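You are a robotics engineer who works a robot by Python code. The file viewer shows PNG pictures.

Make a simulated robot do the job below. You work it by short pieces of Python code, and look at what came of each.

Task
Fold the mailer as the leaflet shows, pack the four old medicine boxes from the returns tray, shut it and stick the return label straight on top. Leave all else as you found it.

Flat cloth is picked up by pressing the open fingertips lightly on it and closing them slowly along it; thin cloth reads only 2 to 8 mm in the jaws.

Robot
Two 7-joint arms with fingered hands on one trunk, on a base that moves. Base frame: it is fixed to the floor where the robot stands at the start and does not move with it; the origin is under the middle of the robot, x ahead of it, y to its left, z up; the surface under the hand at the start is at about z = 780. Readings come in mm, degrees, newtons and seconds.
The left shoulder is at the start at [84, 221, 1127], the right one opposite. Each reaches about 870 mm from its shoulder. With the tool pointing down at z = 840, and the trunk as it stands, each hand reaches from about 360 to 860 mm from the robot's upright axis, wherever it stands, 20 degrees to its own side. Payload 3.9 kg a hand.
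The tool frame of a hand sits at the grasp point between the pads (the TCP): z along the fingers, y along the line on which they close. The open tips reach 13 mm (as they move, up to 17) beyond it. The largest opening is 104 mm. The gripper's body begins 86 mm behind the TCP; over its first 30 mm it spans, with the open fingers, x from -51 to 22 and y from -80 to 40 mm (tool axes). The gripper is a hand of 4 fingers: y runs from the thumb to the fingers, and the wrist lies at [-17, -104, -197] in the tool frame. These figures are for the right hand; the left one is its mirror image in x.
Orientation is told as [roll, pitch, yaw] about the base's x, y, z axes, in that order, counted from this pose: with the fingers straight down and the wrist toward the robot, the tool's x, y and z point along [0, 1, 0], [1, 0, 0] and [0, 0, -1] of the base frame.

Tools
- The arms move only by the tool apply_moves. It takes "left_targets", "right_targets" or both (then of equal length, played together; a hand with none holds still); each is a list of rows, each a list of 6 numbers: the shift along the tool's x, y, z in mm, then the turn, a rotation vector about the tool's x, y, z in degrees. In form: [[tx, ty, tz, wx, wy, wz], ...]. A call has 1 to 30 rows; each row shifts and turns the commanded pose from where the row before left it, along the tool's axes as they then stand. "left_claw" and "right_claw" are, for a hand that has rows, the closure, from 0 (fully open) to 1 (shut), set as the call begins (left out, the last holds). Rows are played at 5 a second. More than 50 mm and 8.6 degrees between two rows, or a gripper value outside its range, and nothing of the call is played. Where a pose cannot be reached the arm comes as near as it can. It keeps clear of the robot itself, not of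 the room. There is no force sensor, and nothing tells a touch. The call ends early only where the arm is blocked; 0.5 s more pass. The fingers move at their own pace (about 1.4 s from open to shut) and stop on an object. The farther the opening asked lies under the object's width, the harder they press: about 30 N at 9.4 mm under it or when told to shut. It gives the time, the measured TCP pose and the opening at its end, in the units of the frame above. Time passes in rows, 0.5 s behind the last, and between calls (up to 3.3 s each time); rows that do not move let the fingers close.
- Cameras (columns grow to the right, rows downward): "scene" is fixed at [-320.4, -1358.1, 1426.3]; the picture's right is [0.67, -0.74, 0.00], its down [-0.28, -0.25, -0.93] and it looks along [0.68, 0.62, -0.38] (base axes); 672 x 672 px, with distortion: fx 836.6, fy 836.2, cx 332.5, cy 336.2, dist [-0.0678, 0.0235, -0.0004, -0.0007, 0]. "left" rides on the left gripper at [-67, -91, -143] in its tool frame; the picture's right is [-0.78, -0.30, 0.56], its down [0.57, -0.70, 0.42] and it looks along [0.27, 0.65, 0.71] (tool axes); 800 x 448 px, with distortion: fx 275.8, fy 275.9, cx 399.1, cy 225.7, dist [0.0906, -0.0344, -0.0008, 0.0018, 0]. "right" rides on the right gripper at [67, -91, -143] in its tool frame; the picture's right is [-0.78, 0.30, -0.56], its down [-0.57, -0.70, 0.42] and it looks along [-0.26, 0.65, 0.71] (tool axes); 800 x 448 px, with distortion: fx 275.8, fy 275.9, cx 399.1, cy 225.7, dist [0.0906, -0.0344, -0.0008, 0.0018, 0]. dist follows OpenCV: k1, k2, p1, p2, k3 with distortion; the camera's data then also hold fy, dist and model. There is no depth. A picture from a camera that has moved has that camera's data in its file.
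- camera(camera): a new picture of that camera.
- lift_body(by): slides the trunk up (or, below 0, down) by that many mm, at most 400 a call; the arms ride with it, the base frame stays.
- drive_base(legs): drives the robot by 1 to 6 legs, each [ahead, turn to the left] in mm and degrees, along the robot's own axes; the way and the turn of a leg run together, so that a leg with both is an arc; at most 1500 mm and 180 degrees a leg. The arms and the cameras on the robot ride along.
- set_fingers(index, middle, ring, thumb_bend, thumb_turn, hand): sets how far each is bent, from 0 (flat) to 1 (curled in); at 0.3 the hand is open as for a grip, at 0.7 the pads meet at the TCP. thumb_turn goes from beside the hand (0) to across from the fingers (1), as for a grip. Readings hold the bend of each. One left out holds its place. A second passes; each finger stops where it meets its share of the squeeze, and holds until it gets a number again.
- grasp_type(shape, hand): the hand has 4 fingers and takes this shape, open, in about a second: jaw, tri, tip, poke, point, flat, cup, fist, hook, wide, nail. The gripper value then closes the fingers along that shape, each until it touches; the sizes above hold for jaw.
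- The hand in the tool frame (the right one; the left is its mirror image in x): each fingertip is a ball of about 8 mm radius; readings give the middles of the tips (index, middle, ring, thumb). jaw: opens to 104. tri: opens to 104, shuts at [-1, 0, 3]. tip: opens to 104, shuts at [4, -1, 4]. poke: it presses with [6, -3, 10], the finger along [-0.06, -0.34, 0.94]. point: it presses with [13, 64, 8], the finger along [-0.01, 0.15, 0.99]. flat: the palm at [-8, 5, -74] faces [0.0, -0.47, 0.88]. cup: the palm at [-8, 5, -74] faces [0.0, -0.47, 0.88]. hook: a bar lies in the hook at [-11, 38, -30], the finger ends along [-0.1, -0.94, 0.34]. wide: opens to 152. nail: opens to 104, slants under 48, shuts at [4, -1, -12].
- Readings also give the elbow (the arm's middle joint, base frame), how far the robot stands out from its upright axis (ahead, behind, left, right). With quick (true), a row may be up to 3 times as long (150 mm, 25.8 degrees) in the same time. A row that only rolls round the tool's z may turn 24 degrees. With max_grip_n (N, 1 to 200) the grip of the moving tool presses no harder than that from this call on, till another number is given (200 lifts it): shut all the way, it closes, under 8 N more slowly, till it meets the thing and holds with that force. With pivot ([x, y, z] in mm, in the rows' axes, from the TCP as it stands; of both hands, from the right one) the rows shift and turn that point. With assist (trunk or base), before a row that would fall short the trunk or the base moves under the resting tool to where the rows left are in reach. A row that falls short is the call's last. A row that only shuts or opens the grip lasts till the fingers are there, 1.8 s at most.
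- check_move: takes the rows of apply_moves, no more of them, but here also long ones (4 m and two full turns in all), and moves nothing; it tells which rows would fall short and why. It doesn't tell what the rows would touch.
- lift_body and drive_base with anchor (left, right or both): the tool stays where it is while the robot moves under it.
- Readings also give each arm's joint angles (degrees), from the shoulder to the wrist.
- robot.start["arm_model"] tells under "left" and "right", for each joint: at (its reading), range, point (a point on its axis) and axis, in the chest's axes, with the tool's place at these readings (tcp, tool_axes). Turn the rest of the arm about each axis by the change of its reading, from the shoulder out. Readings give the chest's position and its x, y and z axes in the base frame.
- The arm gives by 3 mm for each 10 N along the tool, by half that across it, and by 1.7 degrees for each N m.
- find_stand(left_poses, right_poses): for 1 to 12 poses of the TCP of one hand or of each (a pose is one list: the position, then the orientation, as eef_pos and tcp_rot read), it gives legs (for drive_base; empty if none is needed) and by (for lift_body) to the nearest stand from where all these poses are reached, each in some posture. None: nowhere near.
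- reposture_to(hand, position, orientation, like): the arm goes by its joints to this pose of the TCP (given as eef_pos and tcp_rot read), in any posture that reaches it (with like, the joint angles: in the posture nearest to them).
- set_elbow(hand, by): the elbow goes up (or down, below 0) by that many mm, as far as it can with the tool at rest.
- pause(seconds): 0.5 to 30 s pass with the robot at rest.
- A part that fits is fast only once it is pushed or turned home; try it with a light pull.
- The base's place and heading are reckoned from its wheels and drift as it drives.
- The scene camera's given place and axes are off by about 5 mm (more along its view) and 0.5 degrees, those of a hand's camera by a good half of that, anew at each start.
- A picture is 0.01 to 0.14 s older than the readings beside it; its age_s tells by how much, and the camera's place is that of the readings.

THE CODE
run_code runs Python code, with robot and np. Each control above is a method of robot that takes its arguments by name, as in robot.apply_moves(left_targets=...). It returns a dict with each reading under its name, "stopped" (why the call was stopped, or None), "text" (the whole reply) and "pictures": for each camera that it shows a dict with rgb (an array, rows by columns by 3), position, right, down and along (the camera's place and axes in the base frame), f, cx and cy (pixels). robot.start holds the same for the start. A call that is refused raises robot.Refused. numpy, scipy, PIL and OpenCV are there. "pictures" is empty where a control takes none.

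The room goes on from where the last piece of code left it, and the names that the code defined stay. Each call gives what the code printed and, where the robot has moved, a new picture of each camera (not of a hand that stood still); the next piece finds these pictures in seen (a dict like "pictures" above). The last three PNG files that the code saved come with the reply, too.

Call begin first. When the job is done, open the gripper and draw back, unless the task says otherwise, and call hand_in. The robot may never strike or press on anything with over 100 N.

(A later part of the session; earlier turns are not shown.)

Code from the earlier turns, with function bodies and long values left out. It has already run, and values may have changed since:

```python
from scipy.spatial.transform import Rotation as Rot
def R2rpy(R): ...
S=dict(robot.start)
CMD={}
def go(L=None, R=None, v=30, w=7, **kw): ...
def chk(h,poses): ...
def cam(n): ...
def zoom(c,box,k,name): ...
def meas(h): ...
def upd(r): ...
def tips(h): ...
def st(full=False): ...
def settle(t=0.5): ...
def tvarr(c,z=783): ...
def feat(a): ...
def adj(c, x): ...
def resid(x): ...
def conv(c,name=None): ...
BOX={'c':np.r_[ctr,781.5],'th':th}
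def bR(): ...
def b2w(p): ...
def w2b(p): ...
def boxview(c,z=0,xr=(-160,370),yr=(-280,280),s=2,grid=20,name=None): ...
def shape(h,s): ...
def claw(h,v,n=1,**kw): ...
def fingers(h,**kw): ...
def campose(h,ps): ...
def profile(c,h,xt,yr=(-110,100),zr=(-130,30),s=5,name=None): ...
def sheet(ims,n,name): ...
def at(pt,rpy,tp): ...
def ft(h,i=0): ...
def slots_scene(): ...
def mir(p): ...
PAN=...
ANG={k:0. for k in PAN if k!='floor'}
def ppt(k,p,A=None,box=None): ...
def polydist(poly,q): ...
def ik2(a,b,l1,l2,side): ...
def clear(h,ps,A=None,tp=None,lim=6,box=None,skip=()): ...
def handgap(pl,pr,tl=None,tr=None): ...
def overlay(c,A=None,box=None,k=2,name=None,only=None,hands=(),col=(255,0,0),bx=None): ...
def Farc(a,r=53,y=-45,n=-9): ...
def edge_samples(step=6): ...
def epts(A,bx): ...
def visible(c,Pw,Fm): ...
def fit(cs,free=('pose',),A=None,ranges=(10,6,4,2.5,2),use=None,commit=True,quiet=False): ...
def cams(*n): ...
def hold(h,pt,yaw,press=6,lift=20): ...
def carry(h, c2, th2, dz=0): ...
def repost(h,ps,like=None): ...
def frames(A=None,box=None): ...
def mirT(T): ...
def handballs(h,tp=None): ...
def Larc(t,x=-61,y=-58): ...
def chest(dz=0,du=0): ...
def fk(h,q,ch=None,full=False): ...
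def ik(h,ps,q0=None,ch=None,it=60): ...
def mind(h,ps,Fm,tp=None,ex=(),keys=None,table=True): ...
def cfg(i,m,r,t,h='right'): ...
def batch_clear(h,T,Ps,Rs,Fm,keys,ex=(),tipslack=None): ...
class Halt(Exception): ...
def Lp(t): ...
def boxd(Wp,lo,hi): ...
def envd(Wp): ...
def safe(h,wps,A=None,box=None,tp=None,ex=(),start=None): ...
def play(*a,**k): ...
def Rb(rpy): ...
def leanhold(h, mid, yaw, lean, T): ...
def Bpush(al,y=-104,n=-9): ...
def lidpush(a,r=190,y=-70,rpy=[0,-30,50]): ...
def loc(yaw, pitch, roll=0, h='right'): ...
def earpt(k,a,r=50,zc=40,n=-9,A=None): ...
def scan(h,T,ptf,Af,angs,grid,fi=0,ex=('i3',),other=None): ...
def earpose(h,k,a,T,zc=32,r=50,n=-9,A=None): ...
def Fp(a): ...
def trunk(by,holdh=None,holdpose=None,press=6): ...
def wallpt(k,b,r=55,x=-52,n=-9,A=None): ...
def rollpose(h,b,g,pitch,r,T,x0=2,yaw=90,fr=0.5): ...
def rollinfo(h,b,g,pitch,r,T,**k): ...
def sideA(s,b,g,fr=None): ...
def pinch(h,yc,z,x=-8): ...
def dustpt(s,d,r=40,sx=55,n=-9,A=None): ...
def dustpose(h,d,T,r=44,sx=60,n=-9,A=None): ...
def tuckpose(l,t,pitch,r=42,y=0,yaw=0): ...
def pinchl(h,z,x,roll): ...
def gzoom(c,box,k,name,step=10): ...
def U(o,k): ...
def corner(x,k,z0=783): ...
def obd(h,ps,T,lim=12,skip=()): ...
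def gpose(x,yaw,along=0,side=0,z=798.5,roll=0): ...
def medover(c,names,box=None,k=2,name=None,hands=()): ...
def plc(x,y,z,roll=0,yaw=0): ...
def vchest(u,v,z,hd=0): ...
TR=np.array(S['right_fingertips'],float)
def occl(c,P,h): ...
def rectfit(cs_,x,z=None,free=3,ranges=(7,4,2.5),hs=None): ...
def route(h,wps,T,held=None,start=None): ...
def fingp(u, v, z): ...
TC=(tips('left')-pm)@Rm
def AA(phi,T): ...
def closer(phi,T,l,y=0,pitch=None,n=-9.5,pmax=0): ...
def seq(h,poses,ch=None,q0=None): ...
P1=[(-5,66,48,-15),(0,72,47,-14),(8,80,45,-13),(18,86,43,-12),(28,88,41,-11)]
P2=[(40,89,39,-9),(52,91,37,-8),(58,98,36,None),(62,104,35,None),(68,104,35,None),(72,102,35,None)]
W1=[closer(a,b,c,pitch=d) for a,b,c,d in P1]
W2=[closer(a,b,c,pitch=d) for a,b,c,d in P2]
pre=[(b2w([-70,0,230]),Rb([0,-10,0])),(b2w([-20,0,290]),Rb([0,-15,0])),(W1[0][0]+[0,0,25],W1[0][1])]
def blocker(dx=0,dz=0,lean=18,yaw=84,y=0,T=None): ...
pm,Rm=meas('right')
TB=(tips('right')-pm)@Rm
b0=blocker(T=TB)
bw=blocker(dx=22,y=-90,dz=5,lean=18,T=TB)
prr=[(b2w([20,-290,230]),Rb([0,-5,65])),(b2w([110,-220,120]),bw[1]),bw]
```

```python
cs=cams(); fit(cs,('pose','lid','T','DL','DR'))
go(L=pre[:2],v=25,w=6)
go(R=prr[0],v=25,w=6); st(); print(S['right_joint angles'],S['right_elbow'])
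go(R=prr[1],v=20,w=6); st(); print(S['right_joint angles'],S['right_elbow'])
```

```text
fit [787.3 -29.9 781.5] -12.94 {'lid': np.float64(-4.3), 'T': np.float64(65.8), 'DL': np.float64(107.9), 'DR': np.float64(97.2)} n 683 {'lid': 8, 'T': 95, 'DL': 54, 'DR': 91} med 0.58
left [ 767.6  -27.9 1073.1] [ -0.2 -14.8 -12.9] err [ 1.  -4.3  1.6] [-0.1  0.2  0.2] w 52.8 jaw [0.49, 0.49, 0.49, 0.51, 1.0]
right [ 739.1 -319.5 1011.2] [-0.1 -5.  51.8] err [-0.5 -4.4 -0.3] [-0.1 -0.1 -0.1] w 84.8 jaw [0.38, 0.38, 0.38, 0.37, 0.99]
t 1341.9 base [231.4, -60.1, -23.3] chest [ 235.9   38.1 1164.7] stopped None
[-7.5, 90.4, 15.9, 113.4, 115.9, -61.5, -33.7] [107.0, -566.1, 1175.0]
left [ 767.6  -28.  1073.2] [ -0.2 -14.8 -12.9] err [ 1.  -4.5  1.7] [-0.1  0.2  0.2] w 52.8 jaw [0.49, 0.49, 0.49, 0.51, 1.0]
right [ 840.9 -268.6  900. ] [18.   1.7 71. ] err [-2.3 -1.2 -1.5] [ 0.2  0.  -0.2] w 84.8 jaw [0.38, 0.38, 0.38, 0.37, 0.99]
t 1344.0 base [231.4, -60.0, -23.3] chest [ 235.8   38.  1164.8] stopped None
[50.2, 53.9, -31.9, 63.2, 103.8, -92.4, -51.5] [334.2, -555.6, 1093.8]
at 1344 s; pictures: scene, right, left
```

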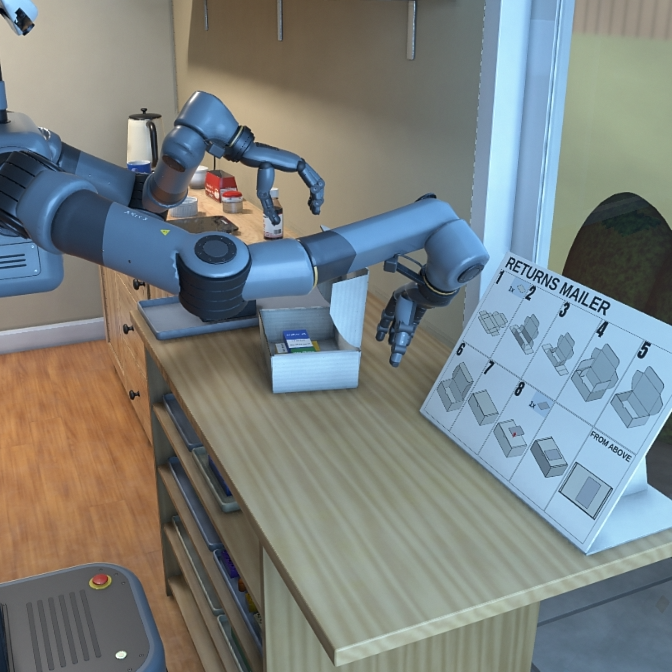

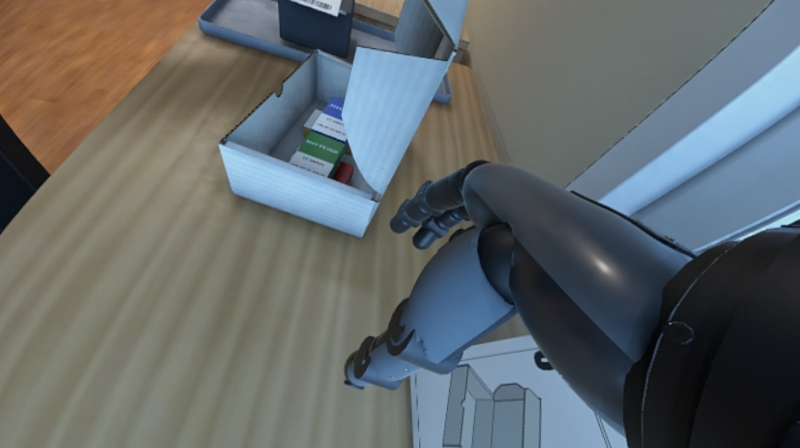

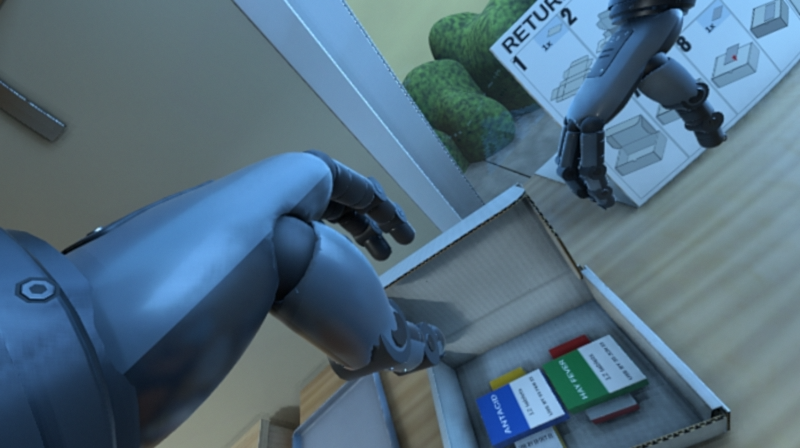

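```python
cs=cams(); fit(cs[1:],('pose','lid','T','DR'))
P1=[(ANG['lid'],ANG['T'],48,-15),(0,72,47,-14),(8,80,45,-13),(18,86,43,-12),(28,88,41,-11)]
W1=[closer(a,b,c,pitch=d) for a,b,c,d in P1]
go(L=[(W1[0][0]+[0,0,25],W1[0][1])],v=20)
go(L=[(W1[0][0]+[0,0,4],W1[0][1])],v=8); st()
go(L=W1[:4],v=8); st()
cs=cams(); A_,b_=fit([cs[0],cs[2]],('pose','lid','T'),A={'lid':18,'T':86},commit=False)
overlay(cs[2],A_,box=(150,0,550,260),k=3,name='o1.png',bx=b_,hands=('left',))
```

```text
fit [786.5 -29.8 781.5] -13.08 {'lid': np.float64(-3.7), 'T': np.float64(63.2), 'DR': np.float64(96.4)} n 354 {'lid': 4, 'T': 29, 'DR': 63} med 0.35
left [ 871.8  -52.3 1041. ] [ -0.2 -15.  -13. ] err [-0.4 -3.1 -1. ] [-0.2  0.   0. ] w 52.8 jaw [0.49, 0.49, 0.49, 0.51, 1.0]
right [ 842.3 -267.7  899. ] [18.   1.7 71. ] err [-0.9 -0.3 -2.5] [ 0.2  0.  -0.2] w 84.8 jaw [0.38, 0.38, 0.38, 0.37, 0.99]
t 1346.9 base [231.4, -60.1, -23.3] chest [ 236.4   38.4 1164.9] stopped None
left [812.7 -37.3 997.7] [  0.1 -11.7 -13. ] err [ 1.1 -2.1  0.1] [0.2 0.3 0.1] w 56.0 jaw [0.49, 0.49, 0.49, 0.48, 1.0]
right [ 842.2 -267.5  899.2] [17.9  1.7 71. ] err [-1.  -0.1 -2.3] [ 0.1 -0.1 -0.2] w 84.8 jaw [0.38, 0.38, 0.38, 0.37, 0.99]
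t 1349.8 base [231.4, -60.1, -23.3] chest [ 236.2   38.5 1164.9] stopped None
fit [786.1 -32.5 781.5] -13.38 {'lid': np.float64(21.5), 'T': np.float64(76.9)} n 287 {'lid': 2, 'T': 3} med 0.49
at 1350 s; pictures: scene, left, o1.png
```

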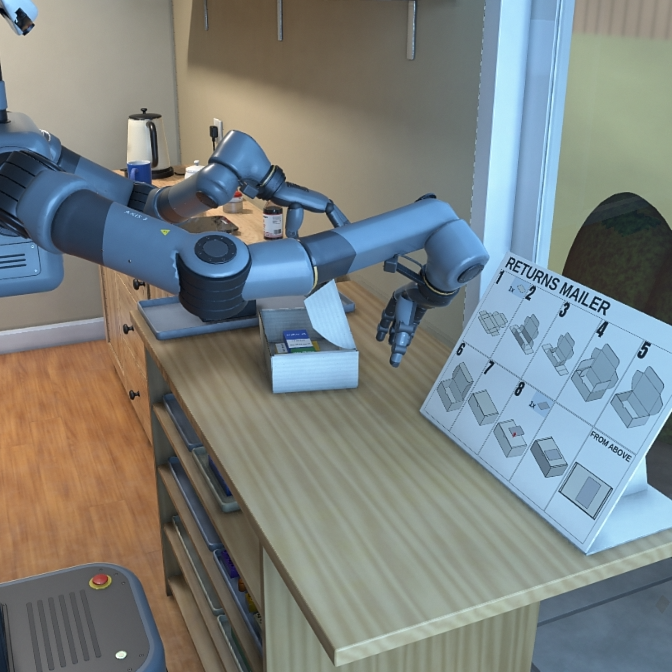

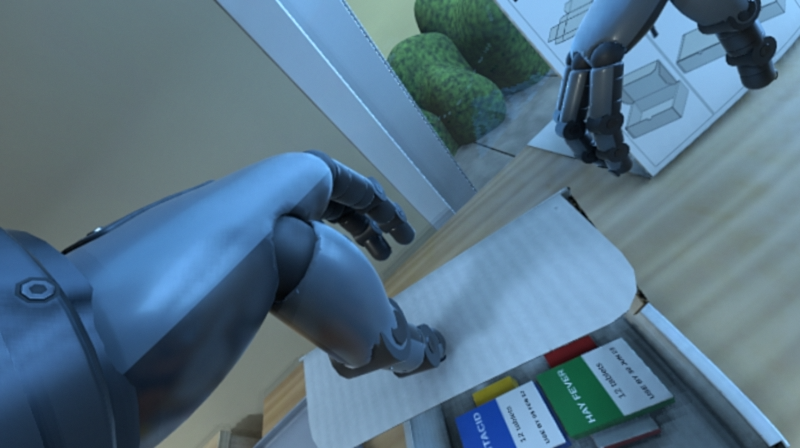

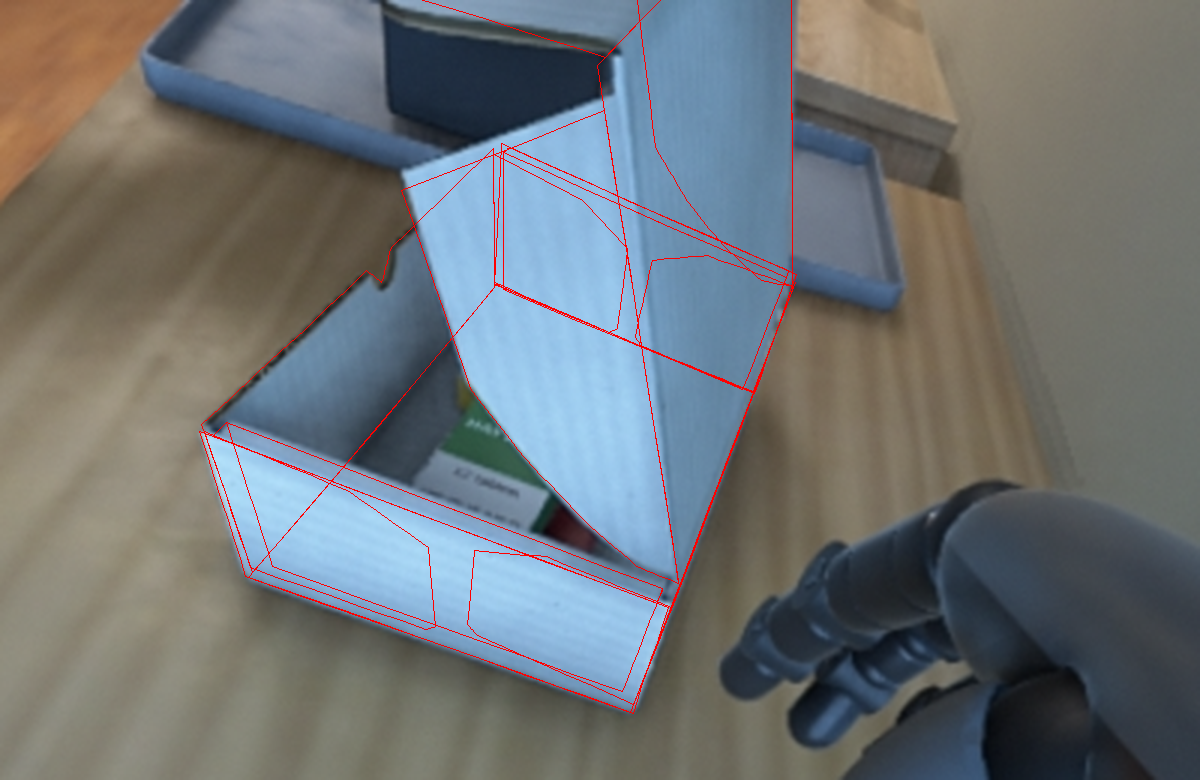

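```python
A_,b_=fit(cs[1:],('pose','lid','T','DR'),A={'lid':19,'T':84},commit=False)
def thumb_l(A,b=None):
    R,t=frames(A,b)['T']; return ((tips('left')[3]-t)@R-[286.5,0,0]).round(1)
print('thumb on tuck',thumb_l(A_,b_))
go(L=[W1[4],closer(33,88,40,pitch=-10)],v=7); st()
cs=cams(); A_,b_=fit(cs[1:],('pose','lid','T','DR'),A={'lid':33,'T':88},commit=False); print('thumb on tuck',thumb_l(A_,b_))
overlay(cs[2],A_,box=(150,0,550,260),k=3,name='o1.png',bx=b_)
def armgap(h,ps,A,b=None,q0=None):
    q,e=ik(h,ps,q0); p,R,ax,pt=fk(h,q,chest(),True); P=np.concatenate([np.linspace(pt[3],pt[4],10),np.linspace(pt[4],pt[5],10)]); o={}
    for k in ('lid','T','DR'):
        Rk,t=frames(A,b)[k]; o[k]=round(float(polydist(PAN[k][1],(P-t)@Rk).min()))
    return o,pt[3:6].round()
print(armgap('right',b0,A_,b_))
```

```text
fit [788.4 -30.2 781.5] -13.72 {'lid': np.float64(21.0), 'T': np.float64(78.0), 'DR': np.float64(92.1)} n 195 {'lid': 6, 'T': 46, 'DR': 34} med 0.5
thumb on tuck [38.1 -0.2 -7.3]
left [783.2 -30.2 970.4] [  0.  -10.1 -13.1] err [ 0.4 -1.7  0.7] [-0.  -0.1 -0. ] w 54.6 jaw [0.49, 0.49, 0.49, 0.49, 1.0]
right [ 842.1 -267.6  899.3] [17.9  1.7 71. ] err [-1.1 -0.3 -2.2] [ 0.1 -0.1 -0.2] w 84.8 jaw [0.38, 0.38, 0.38, 0.37, 0.99]
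t 1351.4 base [231.4, -60.1, -23.3] chest [ 235.9   38.8 1164.5] stopped None
fit [785.  -30.3 781.5] -13.2 {'lid': np.float64(31.5), 'T': np.float64(87.3), 'DR': np.float64(92.7)} n 227 {'lid': 4, 'T': 52, 'DR': 29} med 0.54
thumb on tuck [42.  -0.4 -7.8]
({'lid': 97, 'T': 100, 'DR': 100}, array([[ 581., -263., 1060.],
       [ 689., -233., 1048.],
       [ 918., -168., 1019.]]))
at 1351 s; pictures: scene, left, o1.png
```

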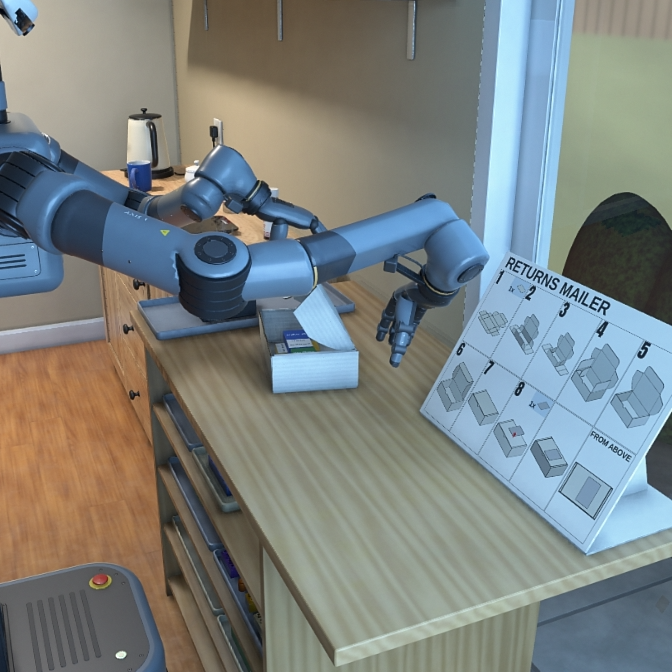

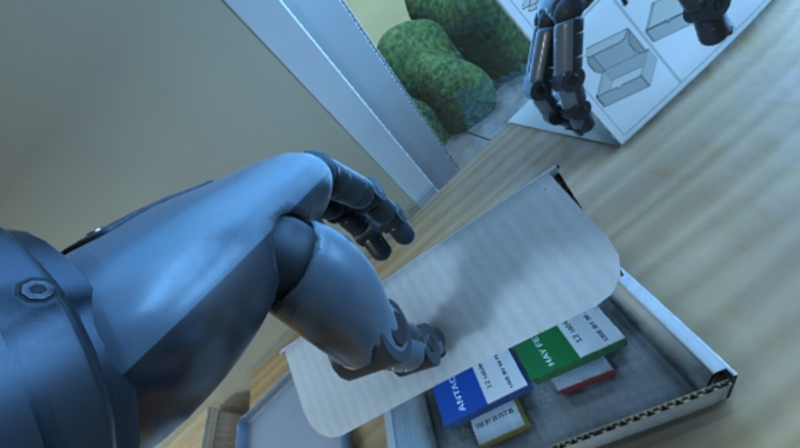

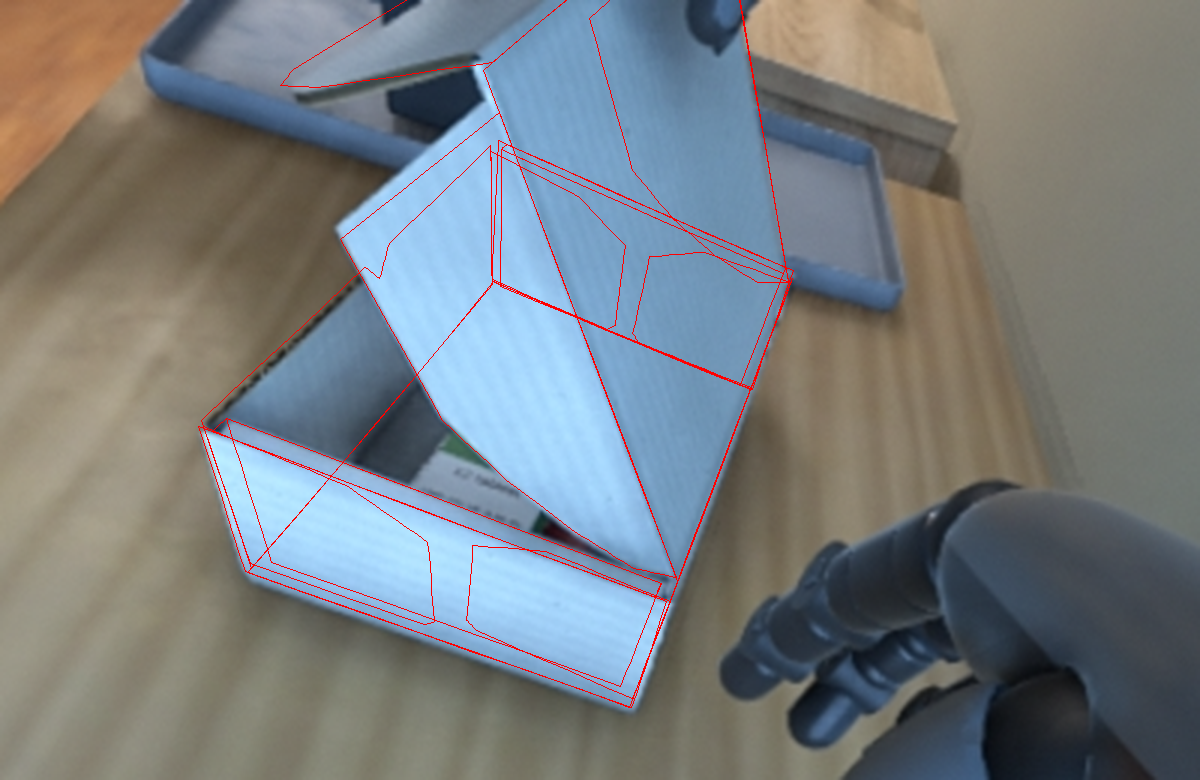

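```python
b0=blocker(T=TB); bw=blocker(dx=18,y=-80,dz=5,lean=18,T=TB)
print(safe('right',[bw,blocker(dx=10,T=TB),b0],A=AA(32,88),tp=TB))
go(R=[bw,blocker(dx=10,T=TB)],v=22); go(R=b0,v=5); st(); print(w2b(tips('right')).round(1))
go(L=[closer(40,89,39,pitch=-9),closer(52,91,37,pitch=-8)],v=7); st()
cs=cams(); A_,b_=fit(cs[1:],('pose','lid','T'),A={'lid':52,'T':91},commit=False); print('thumb on tuck',thumb_l(A_,b_))
overlay(cs[2],A_,box=(0,0,550,448),k=2,name='o1.png',bx=b_); overlay(cs[1],A_,box=(250,100,800,448),k=2,name='o2.png',bx=b_)
```

```text
((1.5, 'B', 'i3', 2), (56.4, 'leaf', 'wrist', 0))
left [783.2 -30.4 970.3] [ -0.1 -10.1 -13.1] err [ 0.4 -1.9  0.6] [-0.1 -0.1 -0. ] w 54.4 jaw [0.49, 0.49, 0.49, 0.5, 1.0]
right [877.6 -51.7 832. ] [17.9  1.7 71. ] err [-0.2 -0.4 -1.7] [ 0.1 -0.1 -0.2] w 84.8 jaw [0.38, 0.38, 0.38, 0.37, 0.99]
t 1355.0 base [231.4, -60.1, -23.3] chest [ 235.8   38.9 1164.9] stopped None
[[ 86.4  49.1  48.2]
 [108.2  46.5  41.6]
 [130.8  44.2  38.2]
 [ 87.4 -49.9  48.4]]
left [756.6 -23.7 927. ] [  0.2  -7.9 -13.2] err [-0.1 -1.3  1.3] [ 0.2  0.1 -0.1] w 55.4 jaw [0.49, 0.49, 0.49, 0.49, 1.0]
right [877.6 -51.7 832.1] [17.9  1.7 71. ] err [-0.2 -0.4 -1.6] [ 0.1 -0.1 -0.2] w 84.8 jaw [0.38, 0.38, 0.38, 0.37, 0.99]
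t 1356.9 base [231.4, -60.1, -23.3] chest [ 235.7   38.7 1164.9] stopped None
fit [785.7 -30.  781.5] -13.17 {'lid': np.float64(48.2), 'T': np.float64(90.9)} n 149 {'lid': 4, 'T': 42} med 0.25
thumb on tuck [45.5 -0.6 -7.5]
at 1357 s; pictures: scene, right, left, o1.png, o2.png
```

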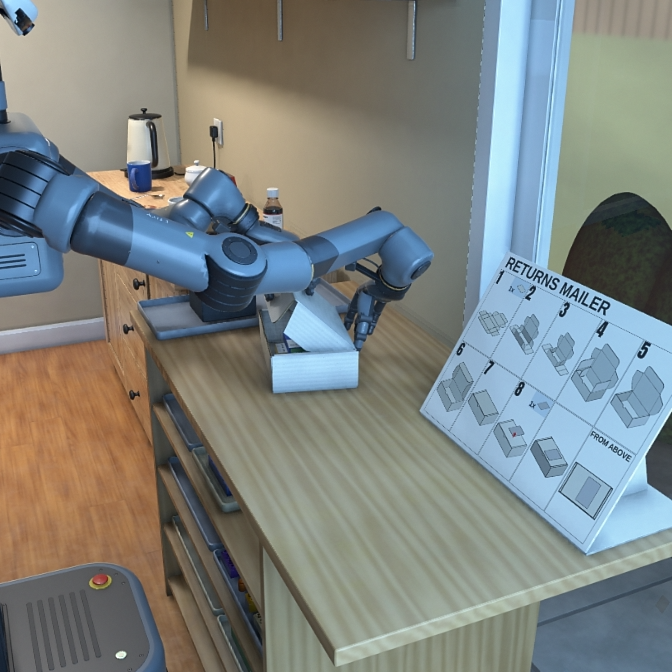

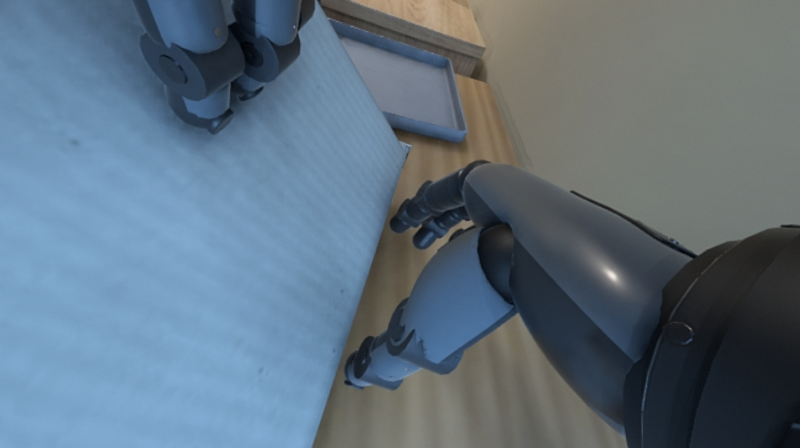

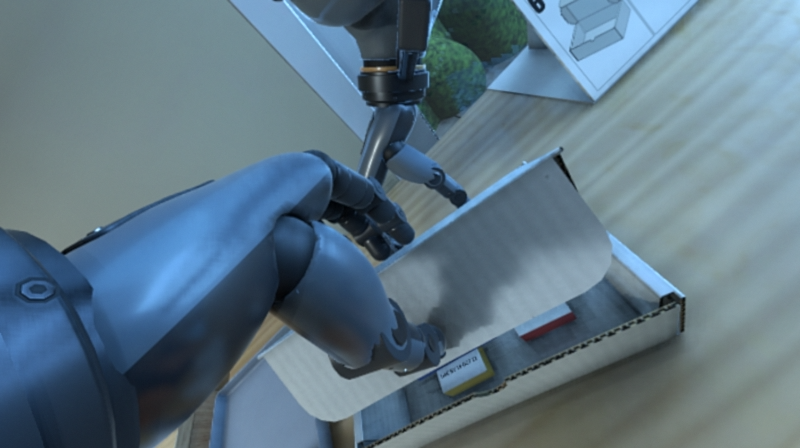

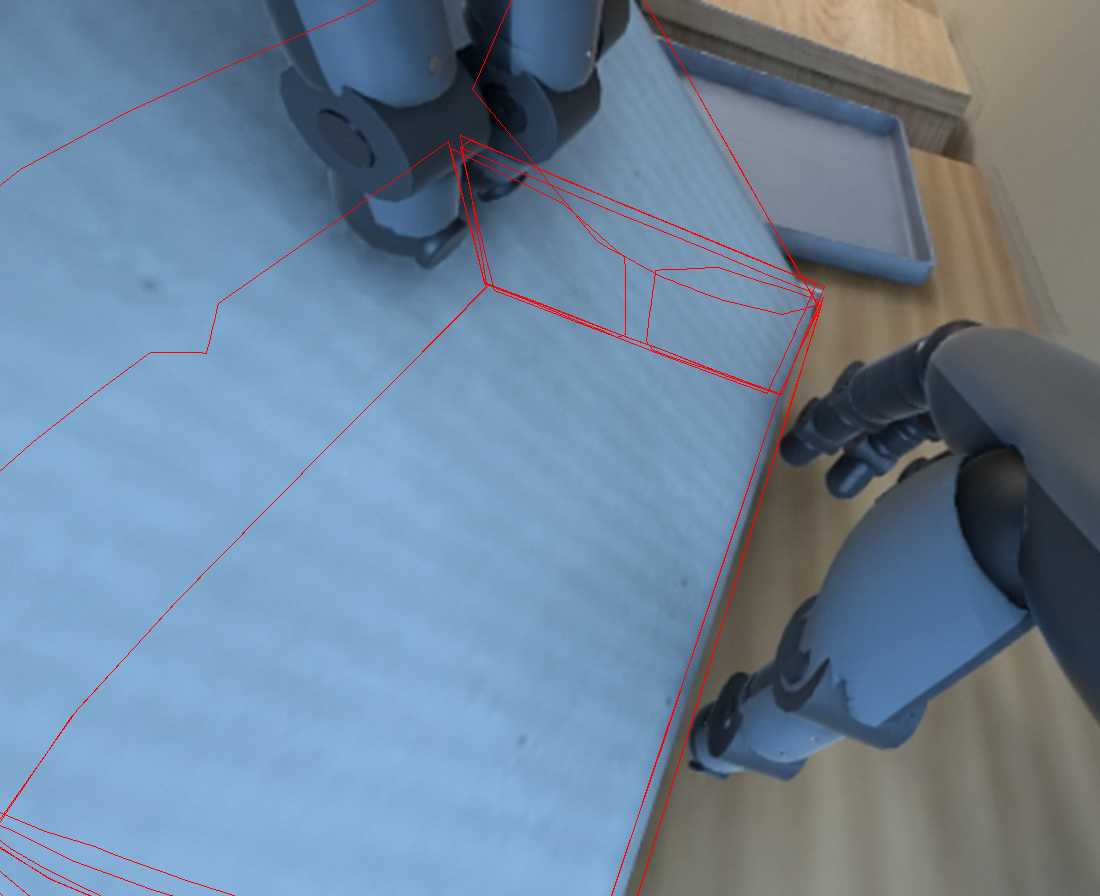

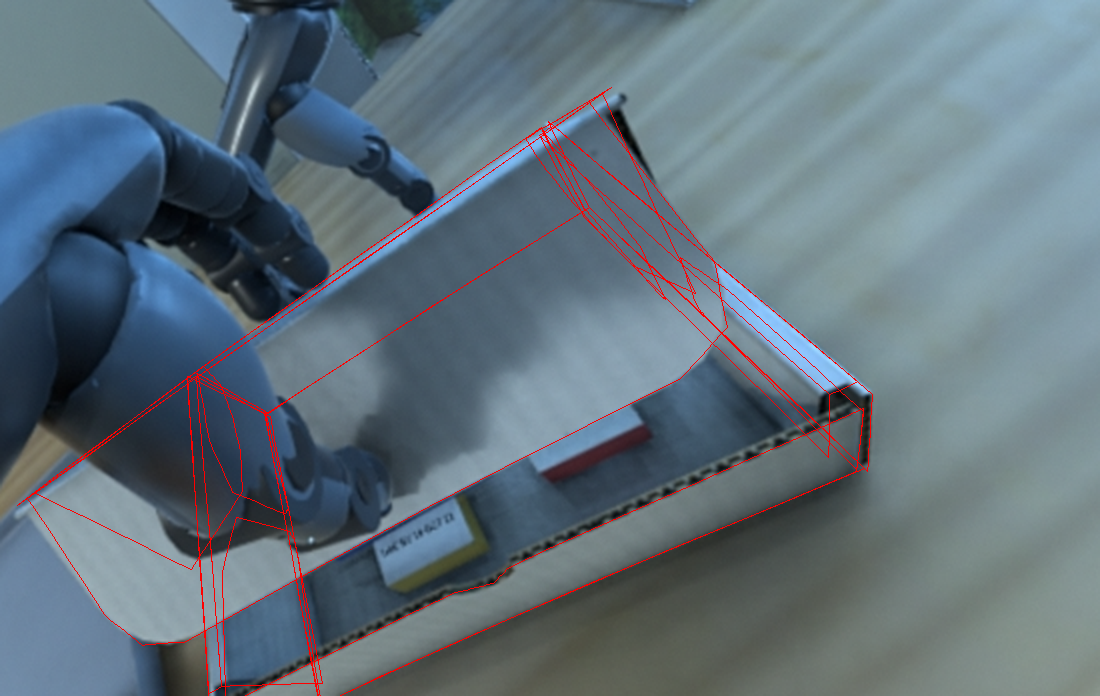

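```python
P3=[(56,98,39),(60,105,38),(65,107,38),(69,105,38),(71,99,38)]
W3=[closer(a,b,c) for a,b,c in P3]
for (a,b,c),ps in zip(P3,W3): print(a,b,w2b(ps[0]).round(0),R2rpy(ps[1]).round(0),'tip',w2b(ppt('T',[350.5,0,-1.5],AA(a,b))).round(1),clear('left',ps,AA(a,b),TC,lim=10))
go(L=W3,v=9,w=5); st()
cs=cams(); A_,b_=fit(cs[:2],('pose','lid','T'),A={'lid':70,'T':98},commit=False); print('thumb on tuck',thumb_l(A_,b_))
overlay(cs[1],A_,box=(250,100,800,448),k=2,name='o2.png',bx=b_); zoom(cs[0],(230,260,400,410),5,'o1.png')
```

```text
56 98 [-33.   0. 130.] [  0. -10. -13.] tip [-71.9  -0.   95. ] {'lid': ('m3', 0.9), 'T': ('t3', 0.7)}
60 105 [-33.   0. 120.] [  0. -13. -13.] tip [-66.3  -0.   81.8] {'lid': ('m3', 0.8), 'T': ('t3', 0.7)}
65 107 [-36.   0. 110.] [  0. -18. -13.] tip [-64.8  -0.   68.8] {'lid': ('m3', 0.8), 'T': ('t3', 0.7)}
69 105 [-40.   0. 102.] [ -0. -22. -13.] tip [-66.9   0.   59.2] {'lid': ('m3', 0.8), 'T': ('t3', 0.7)}
71 99 [-45.   0. 100.] [  0. -24. -13.] tip [-73.1   0.   55.4] {'F': ('t3', 9.6), 'lid': ('m3', 0.7), 'T': ('t3', 0.7)}
left [745.  -21.6 880.7] [  0.2 -24.3 -12.9] err [ 2.1 -2.4 -0.7] [ 0.1 -0.3  0.3] w 54.1 jaw [0.49, 0.49, 0.52, 0.5, 1.0]
right [877.8 -51.7 831.8] [18.   1.7 71. ] err [ 0.  -0.4 -1.9] [ 0.2  0.  -0.2] w 85.4 jaw [0.38, 0.38, 0.38, 0.37, 0.99]
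t 1358.9 base [231.4, -60.1, -23.3] chest [ 236.3   38.7 1164.5] stopped None
fit [788.3 -31.1 781.5] -13.31 {'lid': np.float64(71.5), 'T': np.float64(95.0)} n 186 {'lid': 6, 'T': 27} med 0.42
thumb on tuck [37.9 -1.4 -6.2]
at 1359 s; pictures: scene, left, o2.png, o1.png
```

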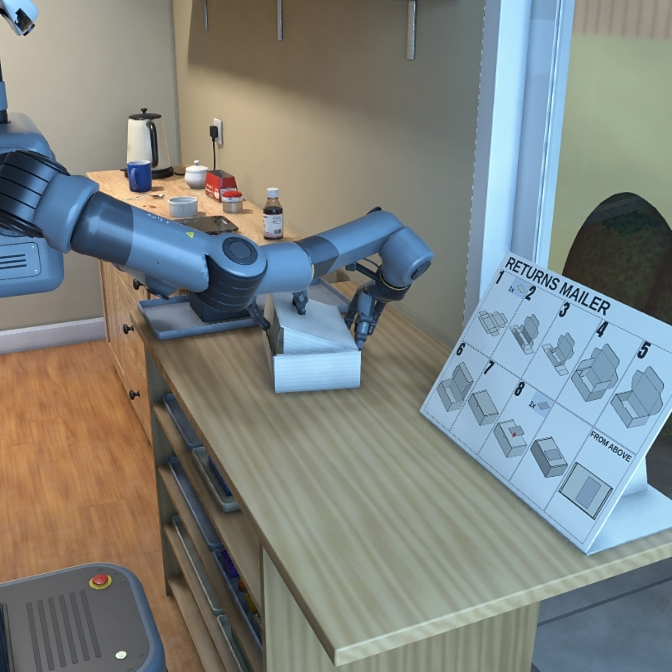

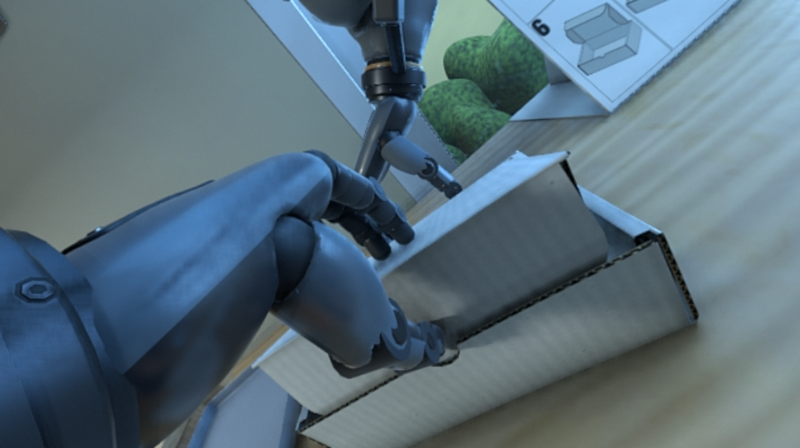

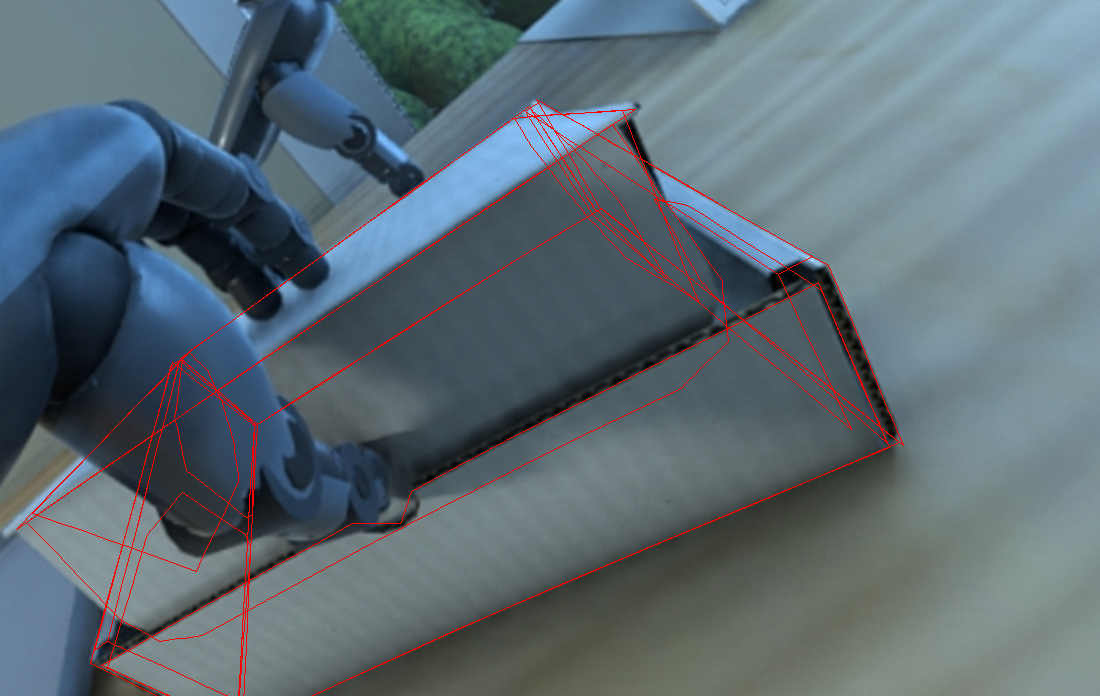

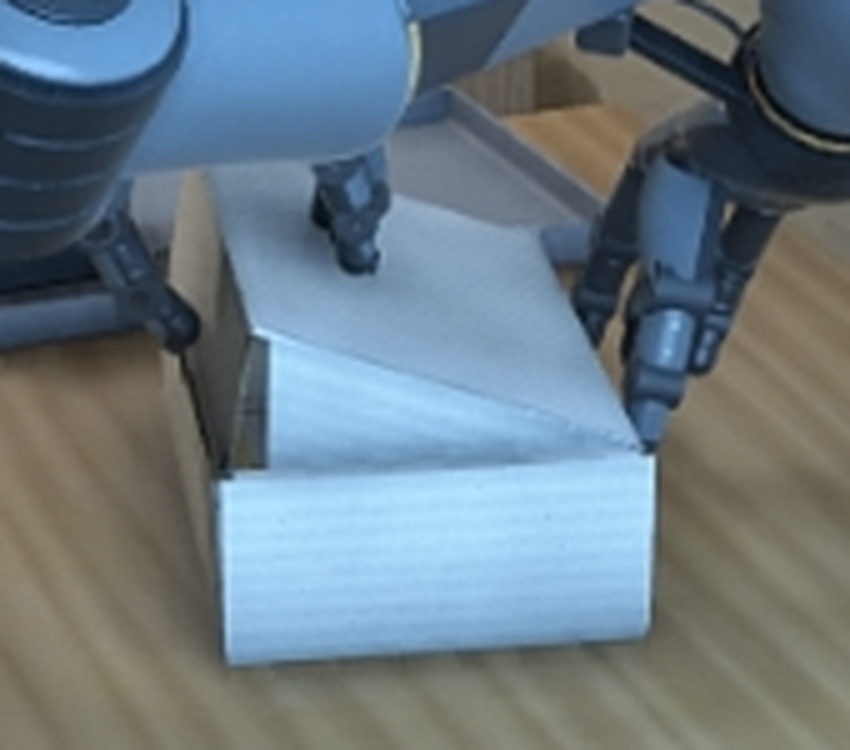

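```python
BOX.update(b_); ANG.update(lid=70.5,T=96,DR=96,DL=103)
Rl,tl=frames()['lid']; q=(tips('left')-tl)@Rl; print(q.round(1))
fm=(TC[0]+TC[1])/2; s0=q[:2,0].mean(); y0=q[:2,1].mean()
def presser(phi,s,pitch,n=-9.5,y=y0): return at(ppt('lid',[s,y,n],AA(phi,88)),Rb([0,pitch,0]),fm)
P4=[(72,s0,-18),(76,s0-1,-12),(82,s0-2,-8),(87,s0-3,-6),(90,s0-3.5,-5)]
W4=[presser(*a) for a in P4]
for a,ps in zip(P4,W4): print(a,w2b(ps[0]+TC@ps[1].T)[[1,3]].round(0).tolist(),clear('left',ps,AA(a[0],88),TC,lim=10))
print(chk('left',W4))
for ps in W4:
    go(L=ps,v=6,w=4); print((meas('left')[0]-ps[0]).round(1), S['left_bend'])
st()
cs=cams(); zoom(cs[0],(230,260,400,410),5,'o1.png')
```

```text
[[238.5 -10.4  -8.9]
 [238.8  10.7  -8.4]
 [244.4  31.5  -8.2]
 [288.7  -1.4  40.9]]
(72, np.float64(238.67204729408246), -18) [[-11.0, 11.0, 108.0], [-79.0, -1.0, 87.0]] {'lid': ('m3', 0.4), 'T': ('t3', -1.4)}
(76, np.float64(237.67204729408246), -12) [[-13.0, 11.0, 102.0], [-82.0, -1.0, 88.0]] {'lid': ('m3', 0.5), 'T': ('t3', 4.4)}
(82, np.float64(236.67204729408246), -8) [[-15.0, 11.0, 92.0], [-85.0, -1.0, 83.0]] {'lid': ('m3', 0.5), 'T': ('t3', 8.4)}
(87, np.float64(235.67204729408246), -6) [[-16.0, 11.0, 84.0], [-86.0, -1.0, 78.0]] {'F': ('t3', 7.7), 'lid': ('m3', 0.5), 'T': ('t3', 9.7)}
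(90, np.float64(235.17204729408246), -5) [[-17.0, 11.0, 79.0], [-87.0, -1.0, 74.0]] {'F': ('t3', 5.8), 'lid': ('m3', 0.5)}
every row is in reach
left fingertips at the last pose, as now bent (base frame): [[688.0, -349.0, 860.0], [700.0, -332.0, 860.0], [710.0, -313.0, 863.0], [638.0, -299.0, 855.0]]
[ 1.1 -1.6 -0.5] [0.48, 0.47, 0.48, 0.49, 1.0]
[ 3.4 -2.2  0.1] [0.49, 0.49, 0.49, 0.49, 1.0]
[ 1.6 -2.8 -1. ] [0.49, 0.49, 0.49, 0.49, 1.0]
[-0.1 -3.2 -1. ] [0.49, 0.5, 0.49, 0.49, 1.0]
[ 0.9 -1.7 -1.1] [0.49, 0.5, 0.49, 0.49, 1.0]
left [738.8 -21.4 860.6] [  0.1  -5.2 -13.4] err [ 0.9 -1.7 -1.1] [ 0.1 -0.2 -0.1] w 54.7 jaw [0.49, 0.5, 0.49, 0.49, 1.0]
right [877.8 -51.7 831.9] [17.9  1.7 71. ] err [ 0.  -0.4 -1.8] [ 0.1 -0.1 -0.2] w 81.1 jaw [0.38, 0.38, 0.38, 0.39, 0.99]
t 1362.9 base [231.4, -60.1, -23.3] chest [ 236.    38.8 1164.5] stopped None
at 1363 s; pictures: scene, right, left, o1.png
```

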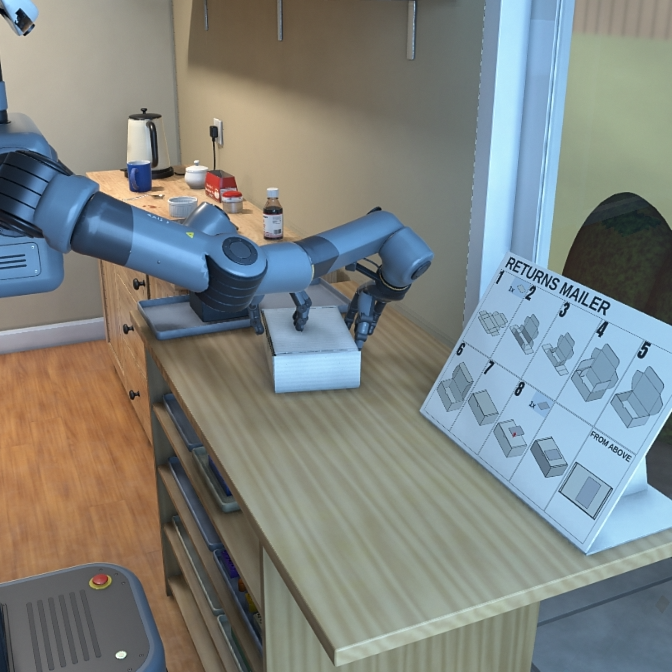

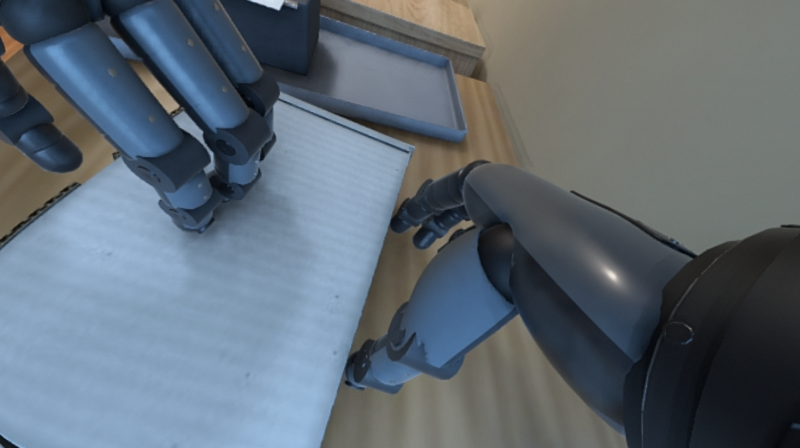

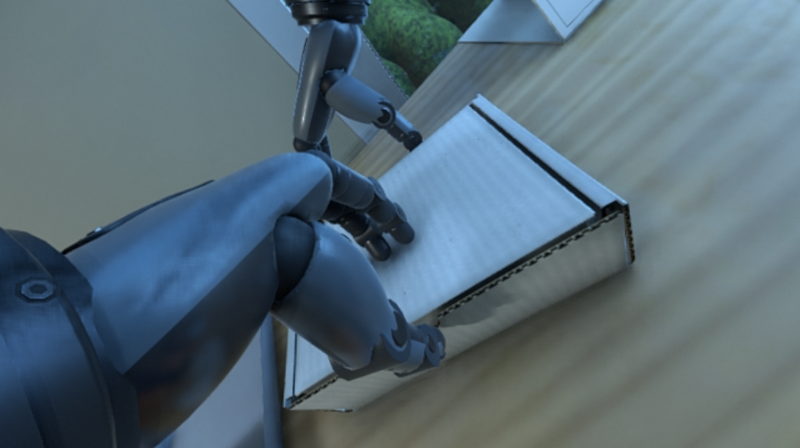

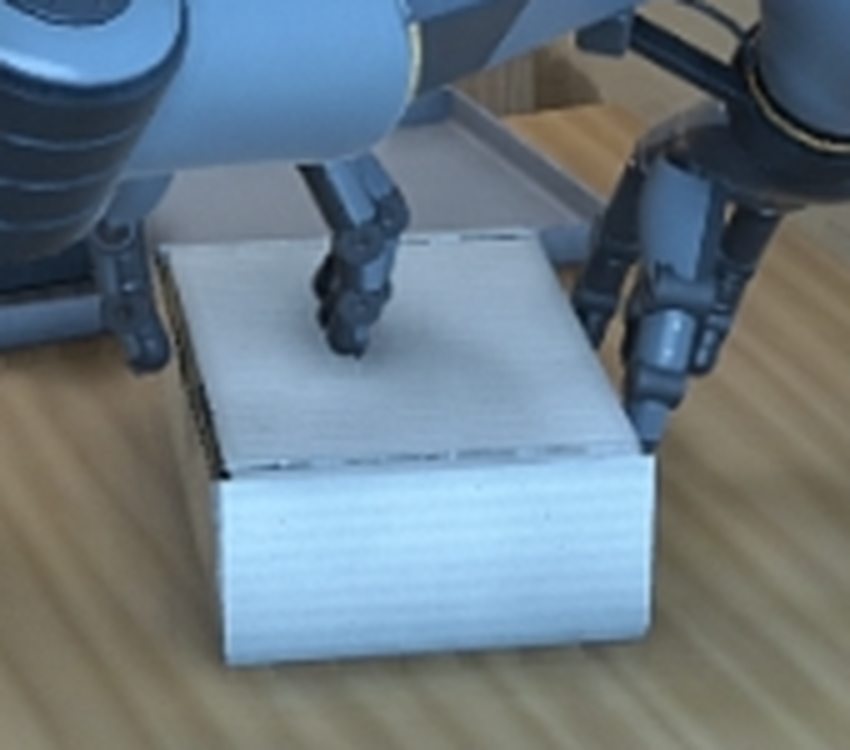

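```python
for phi in (91.5,93,94):
    ps=presser(phi,s0-4,-5); go(L=ps,v=2,w=4); print(phi,(meas('left')[0]-ps[0]).round(1), w2b(tips('left'))[:2].round(1).tolist())
go(R=[blocker(dx=10,T=TB),blocker(dx=18,y=-80,dz=5,lean=18,T=TB),prr[1]],v=15)
upd(robot.pause(seconds=4))
c_pressed=cam('scene')
p,R_=CMD['left']; go(L=(p+[0,0,10],R_),v=2); go(L=(p+[0,0,60],R_),v=15); st()
cs=cams(); fit(cs,('pose','lid'),A={'lid':91,'T':86})
zoom(cs[0],(230,260,400,410),5,'o1.png'); overlay(cs[2],box=(150,0,550,260),k=3,name='o2.png',only=('lid','F','PR','PL','SR'))
```

```text
91.5 [-0.2 -1.9 -0.2] [[-15.7, -12.9, 77.7], [-15.9, 8.2, 76.6]]
93 [ 0.1 -1.7  0.6] [[-15.7, -12.6, 76.1], [-15.8, 8.5, 75.0]]
94 [ 0.1 -1.8  2.2] [[-15.7, -12.7, 76.2], [-15.9, 8.4, 75.1]]
left [739.3 -20.2 914.7] [  0.1  -5.2 -13.3] err [ 1.6 -0.6 -0.5] [ 0.1 -0.2  0. ] w 54.7 jaw [0.49, 0.49, 0.49, 0.49, 1.0]
right [ 844.6 -268.8  902.7] [18.   1.7 71. ] err [ 1.4 -1.5  1.2] [ 0.2  0.  -0.2] w 81.1 jaw [0.38, 0.38, 0.38, 0.39, 0.99]
t 1375.4 base [231.4, -60.1, -23.3] chest [ 236.8   38.2 1166.4] stopped None
fit [789.4 -31.8 781.5] -13.54 {'lid': np.float64(92.8)} n 315 {'lid': 6} med 0.63
at 1375 s; pictures: scene, right, left, o1.png, o2.png
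```

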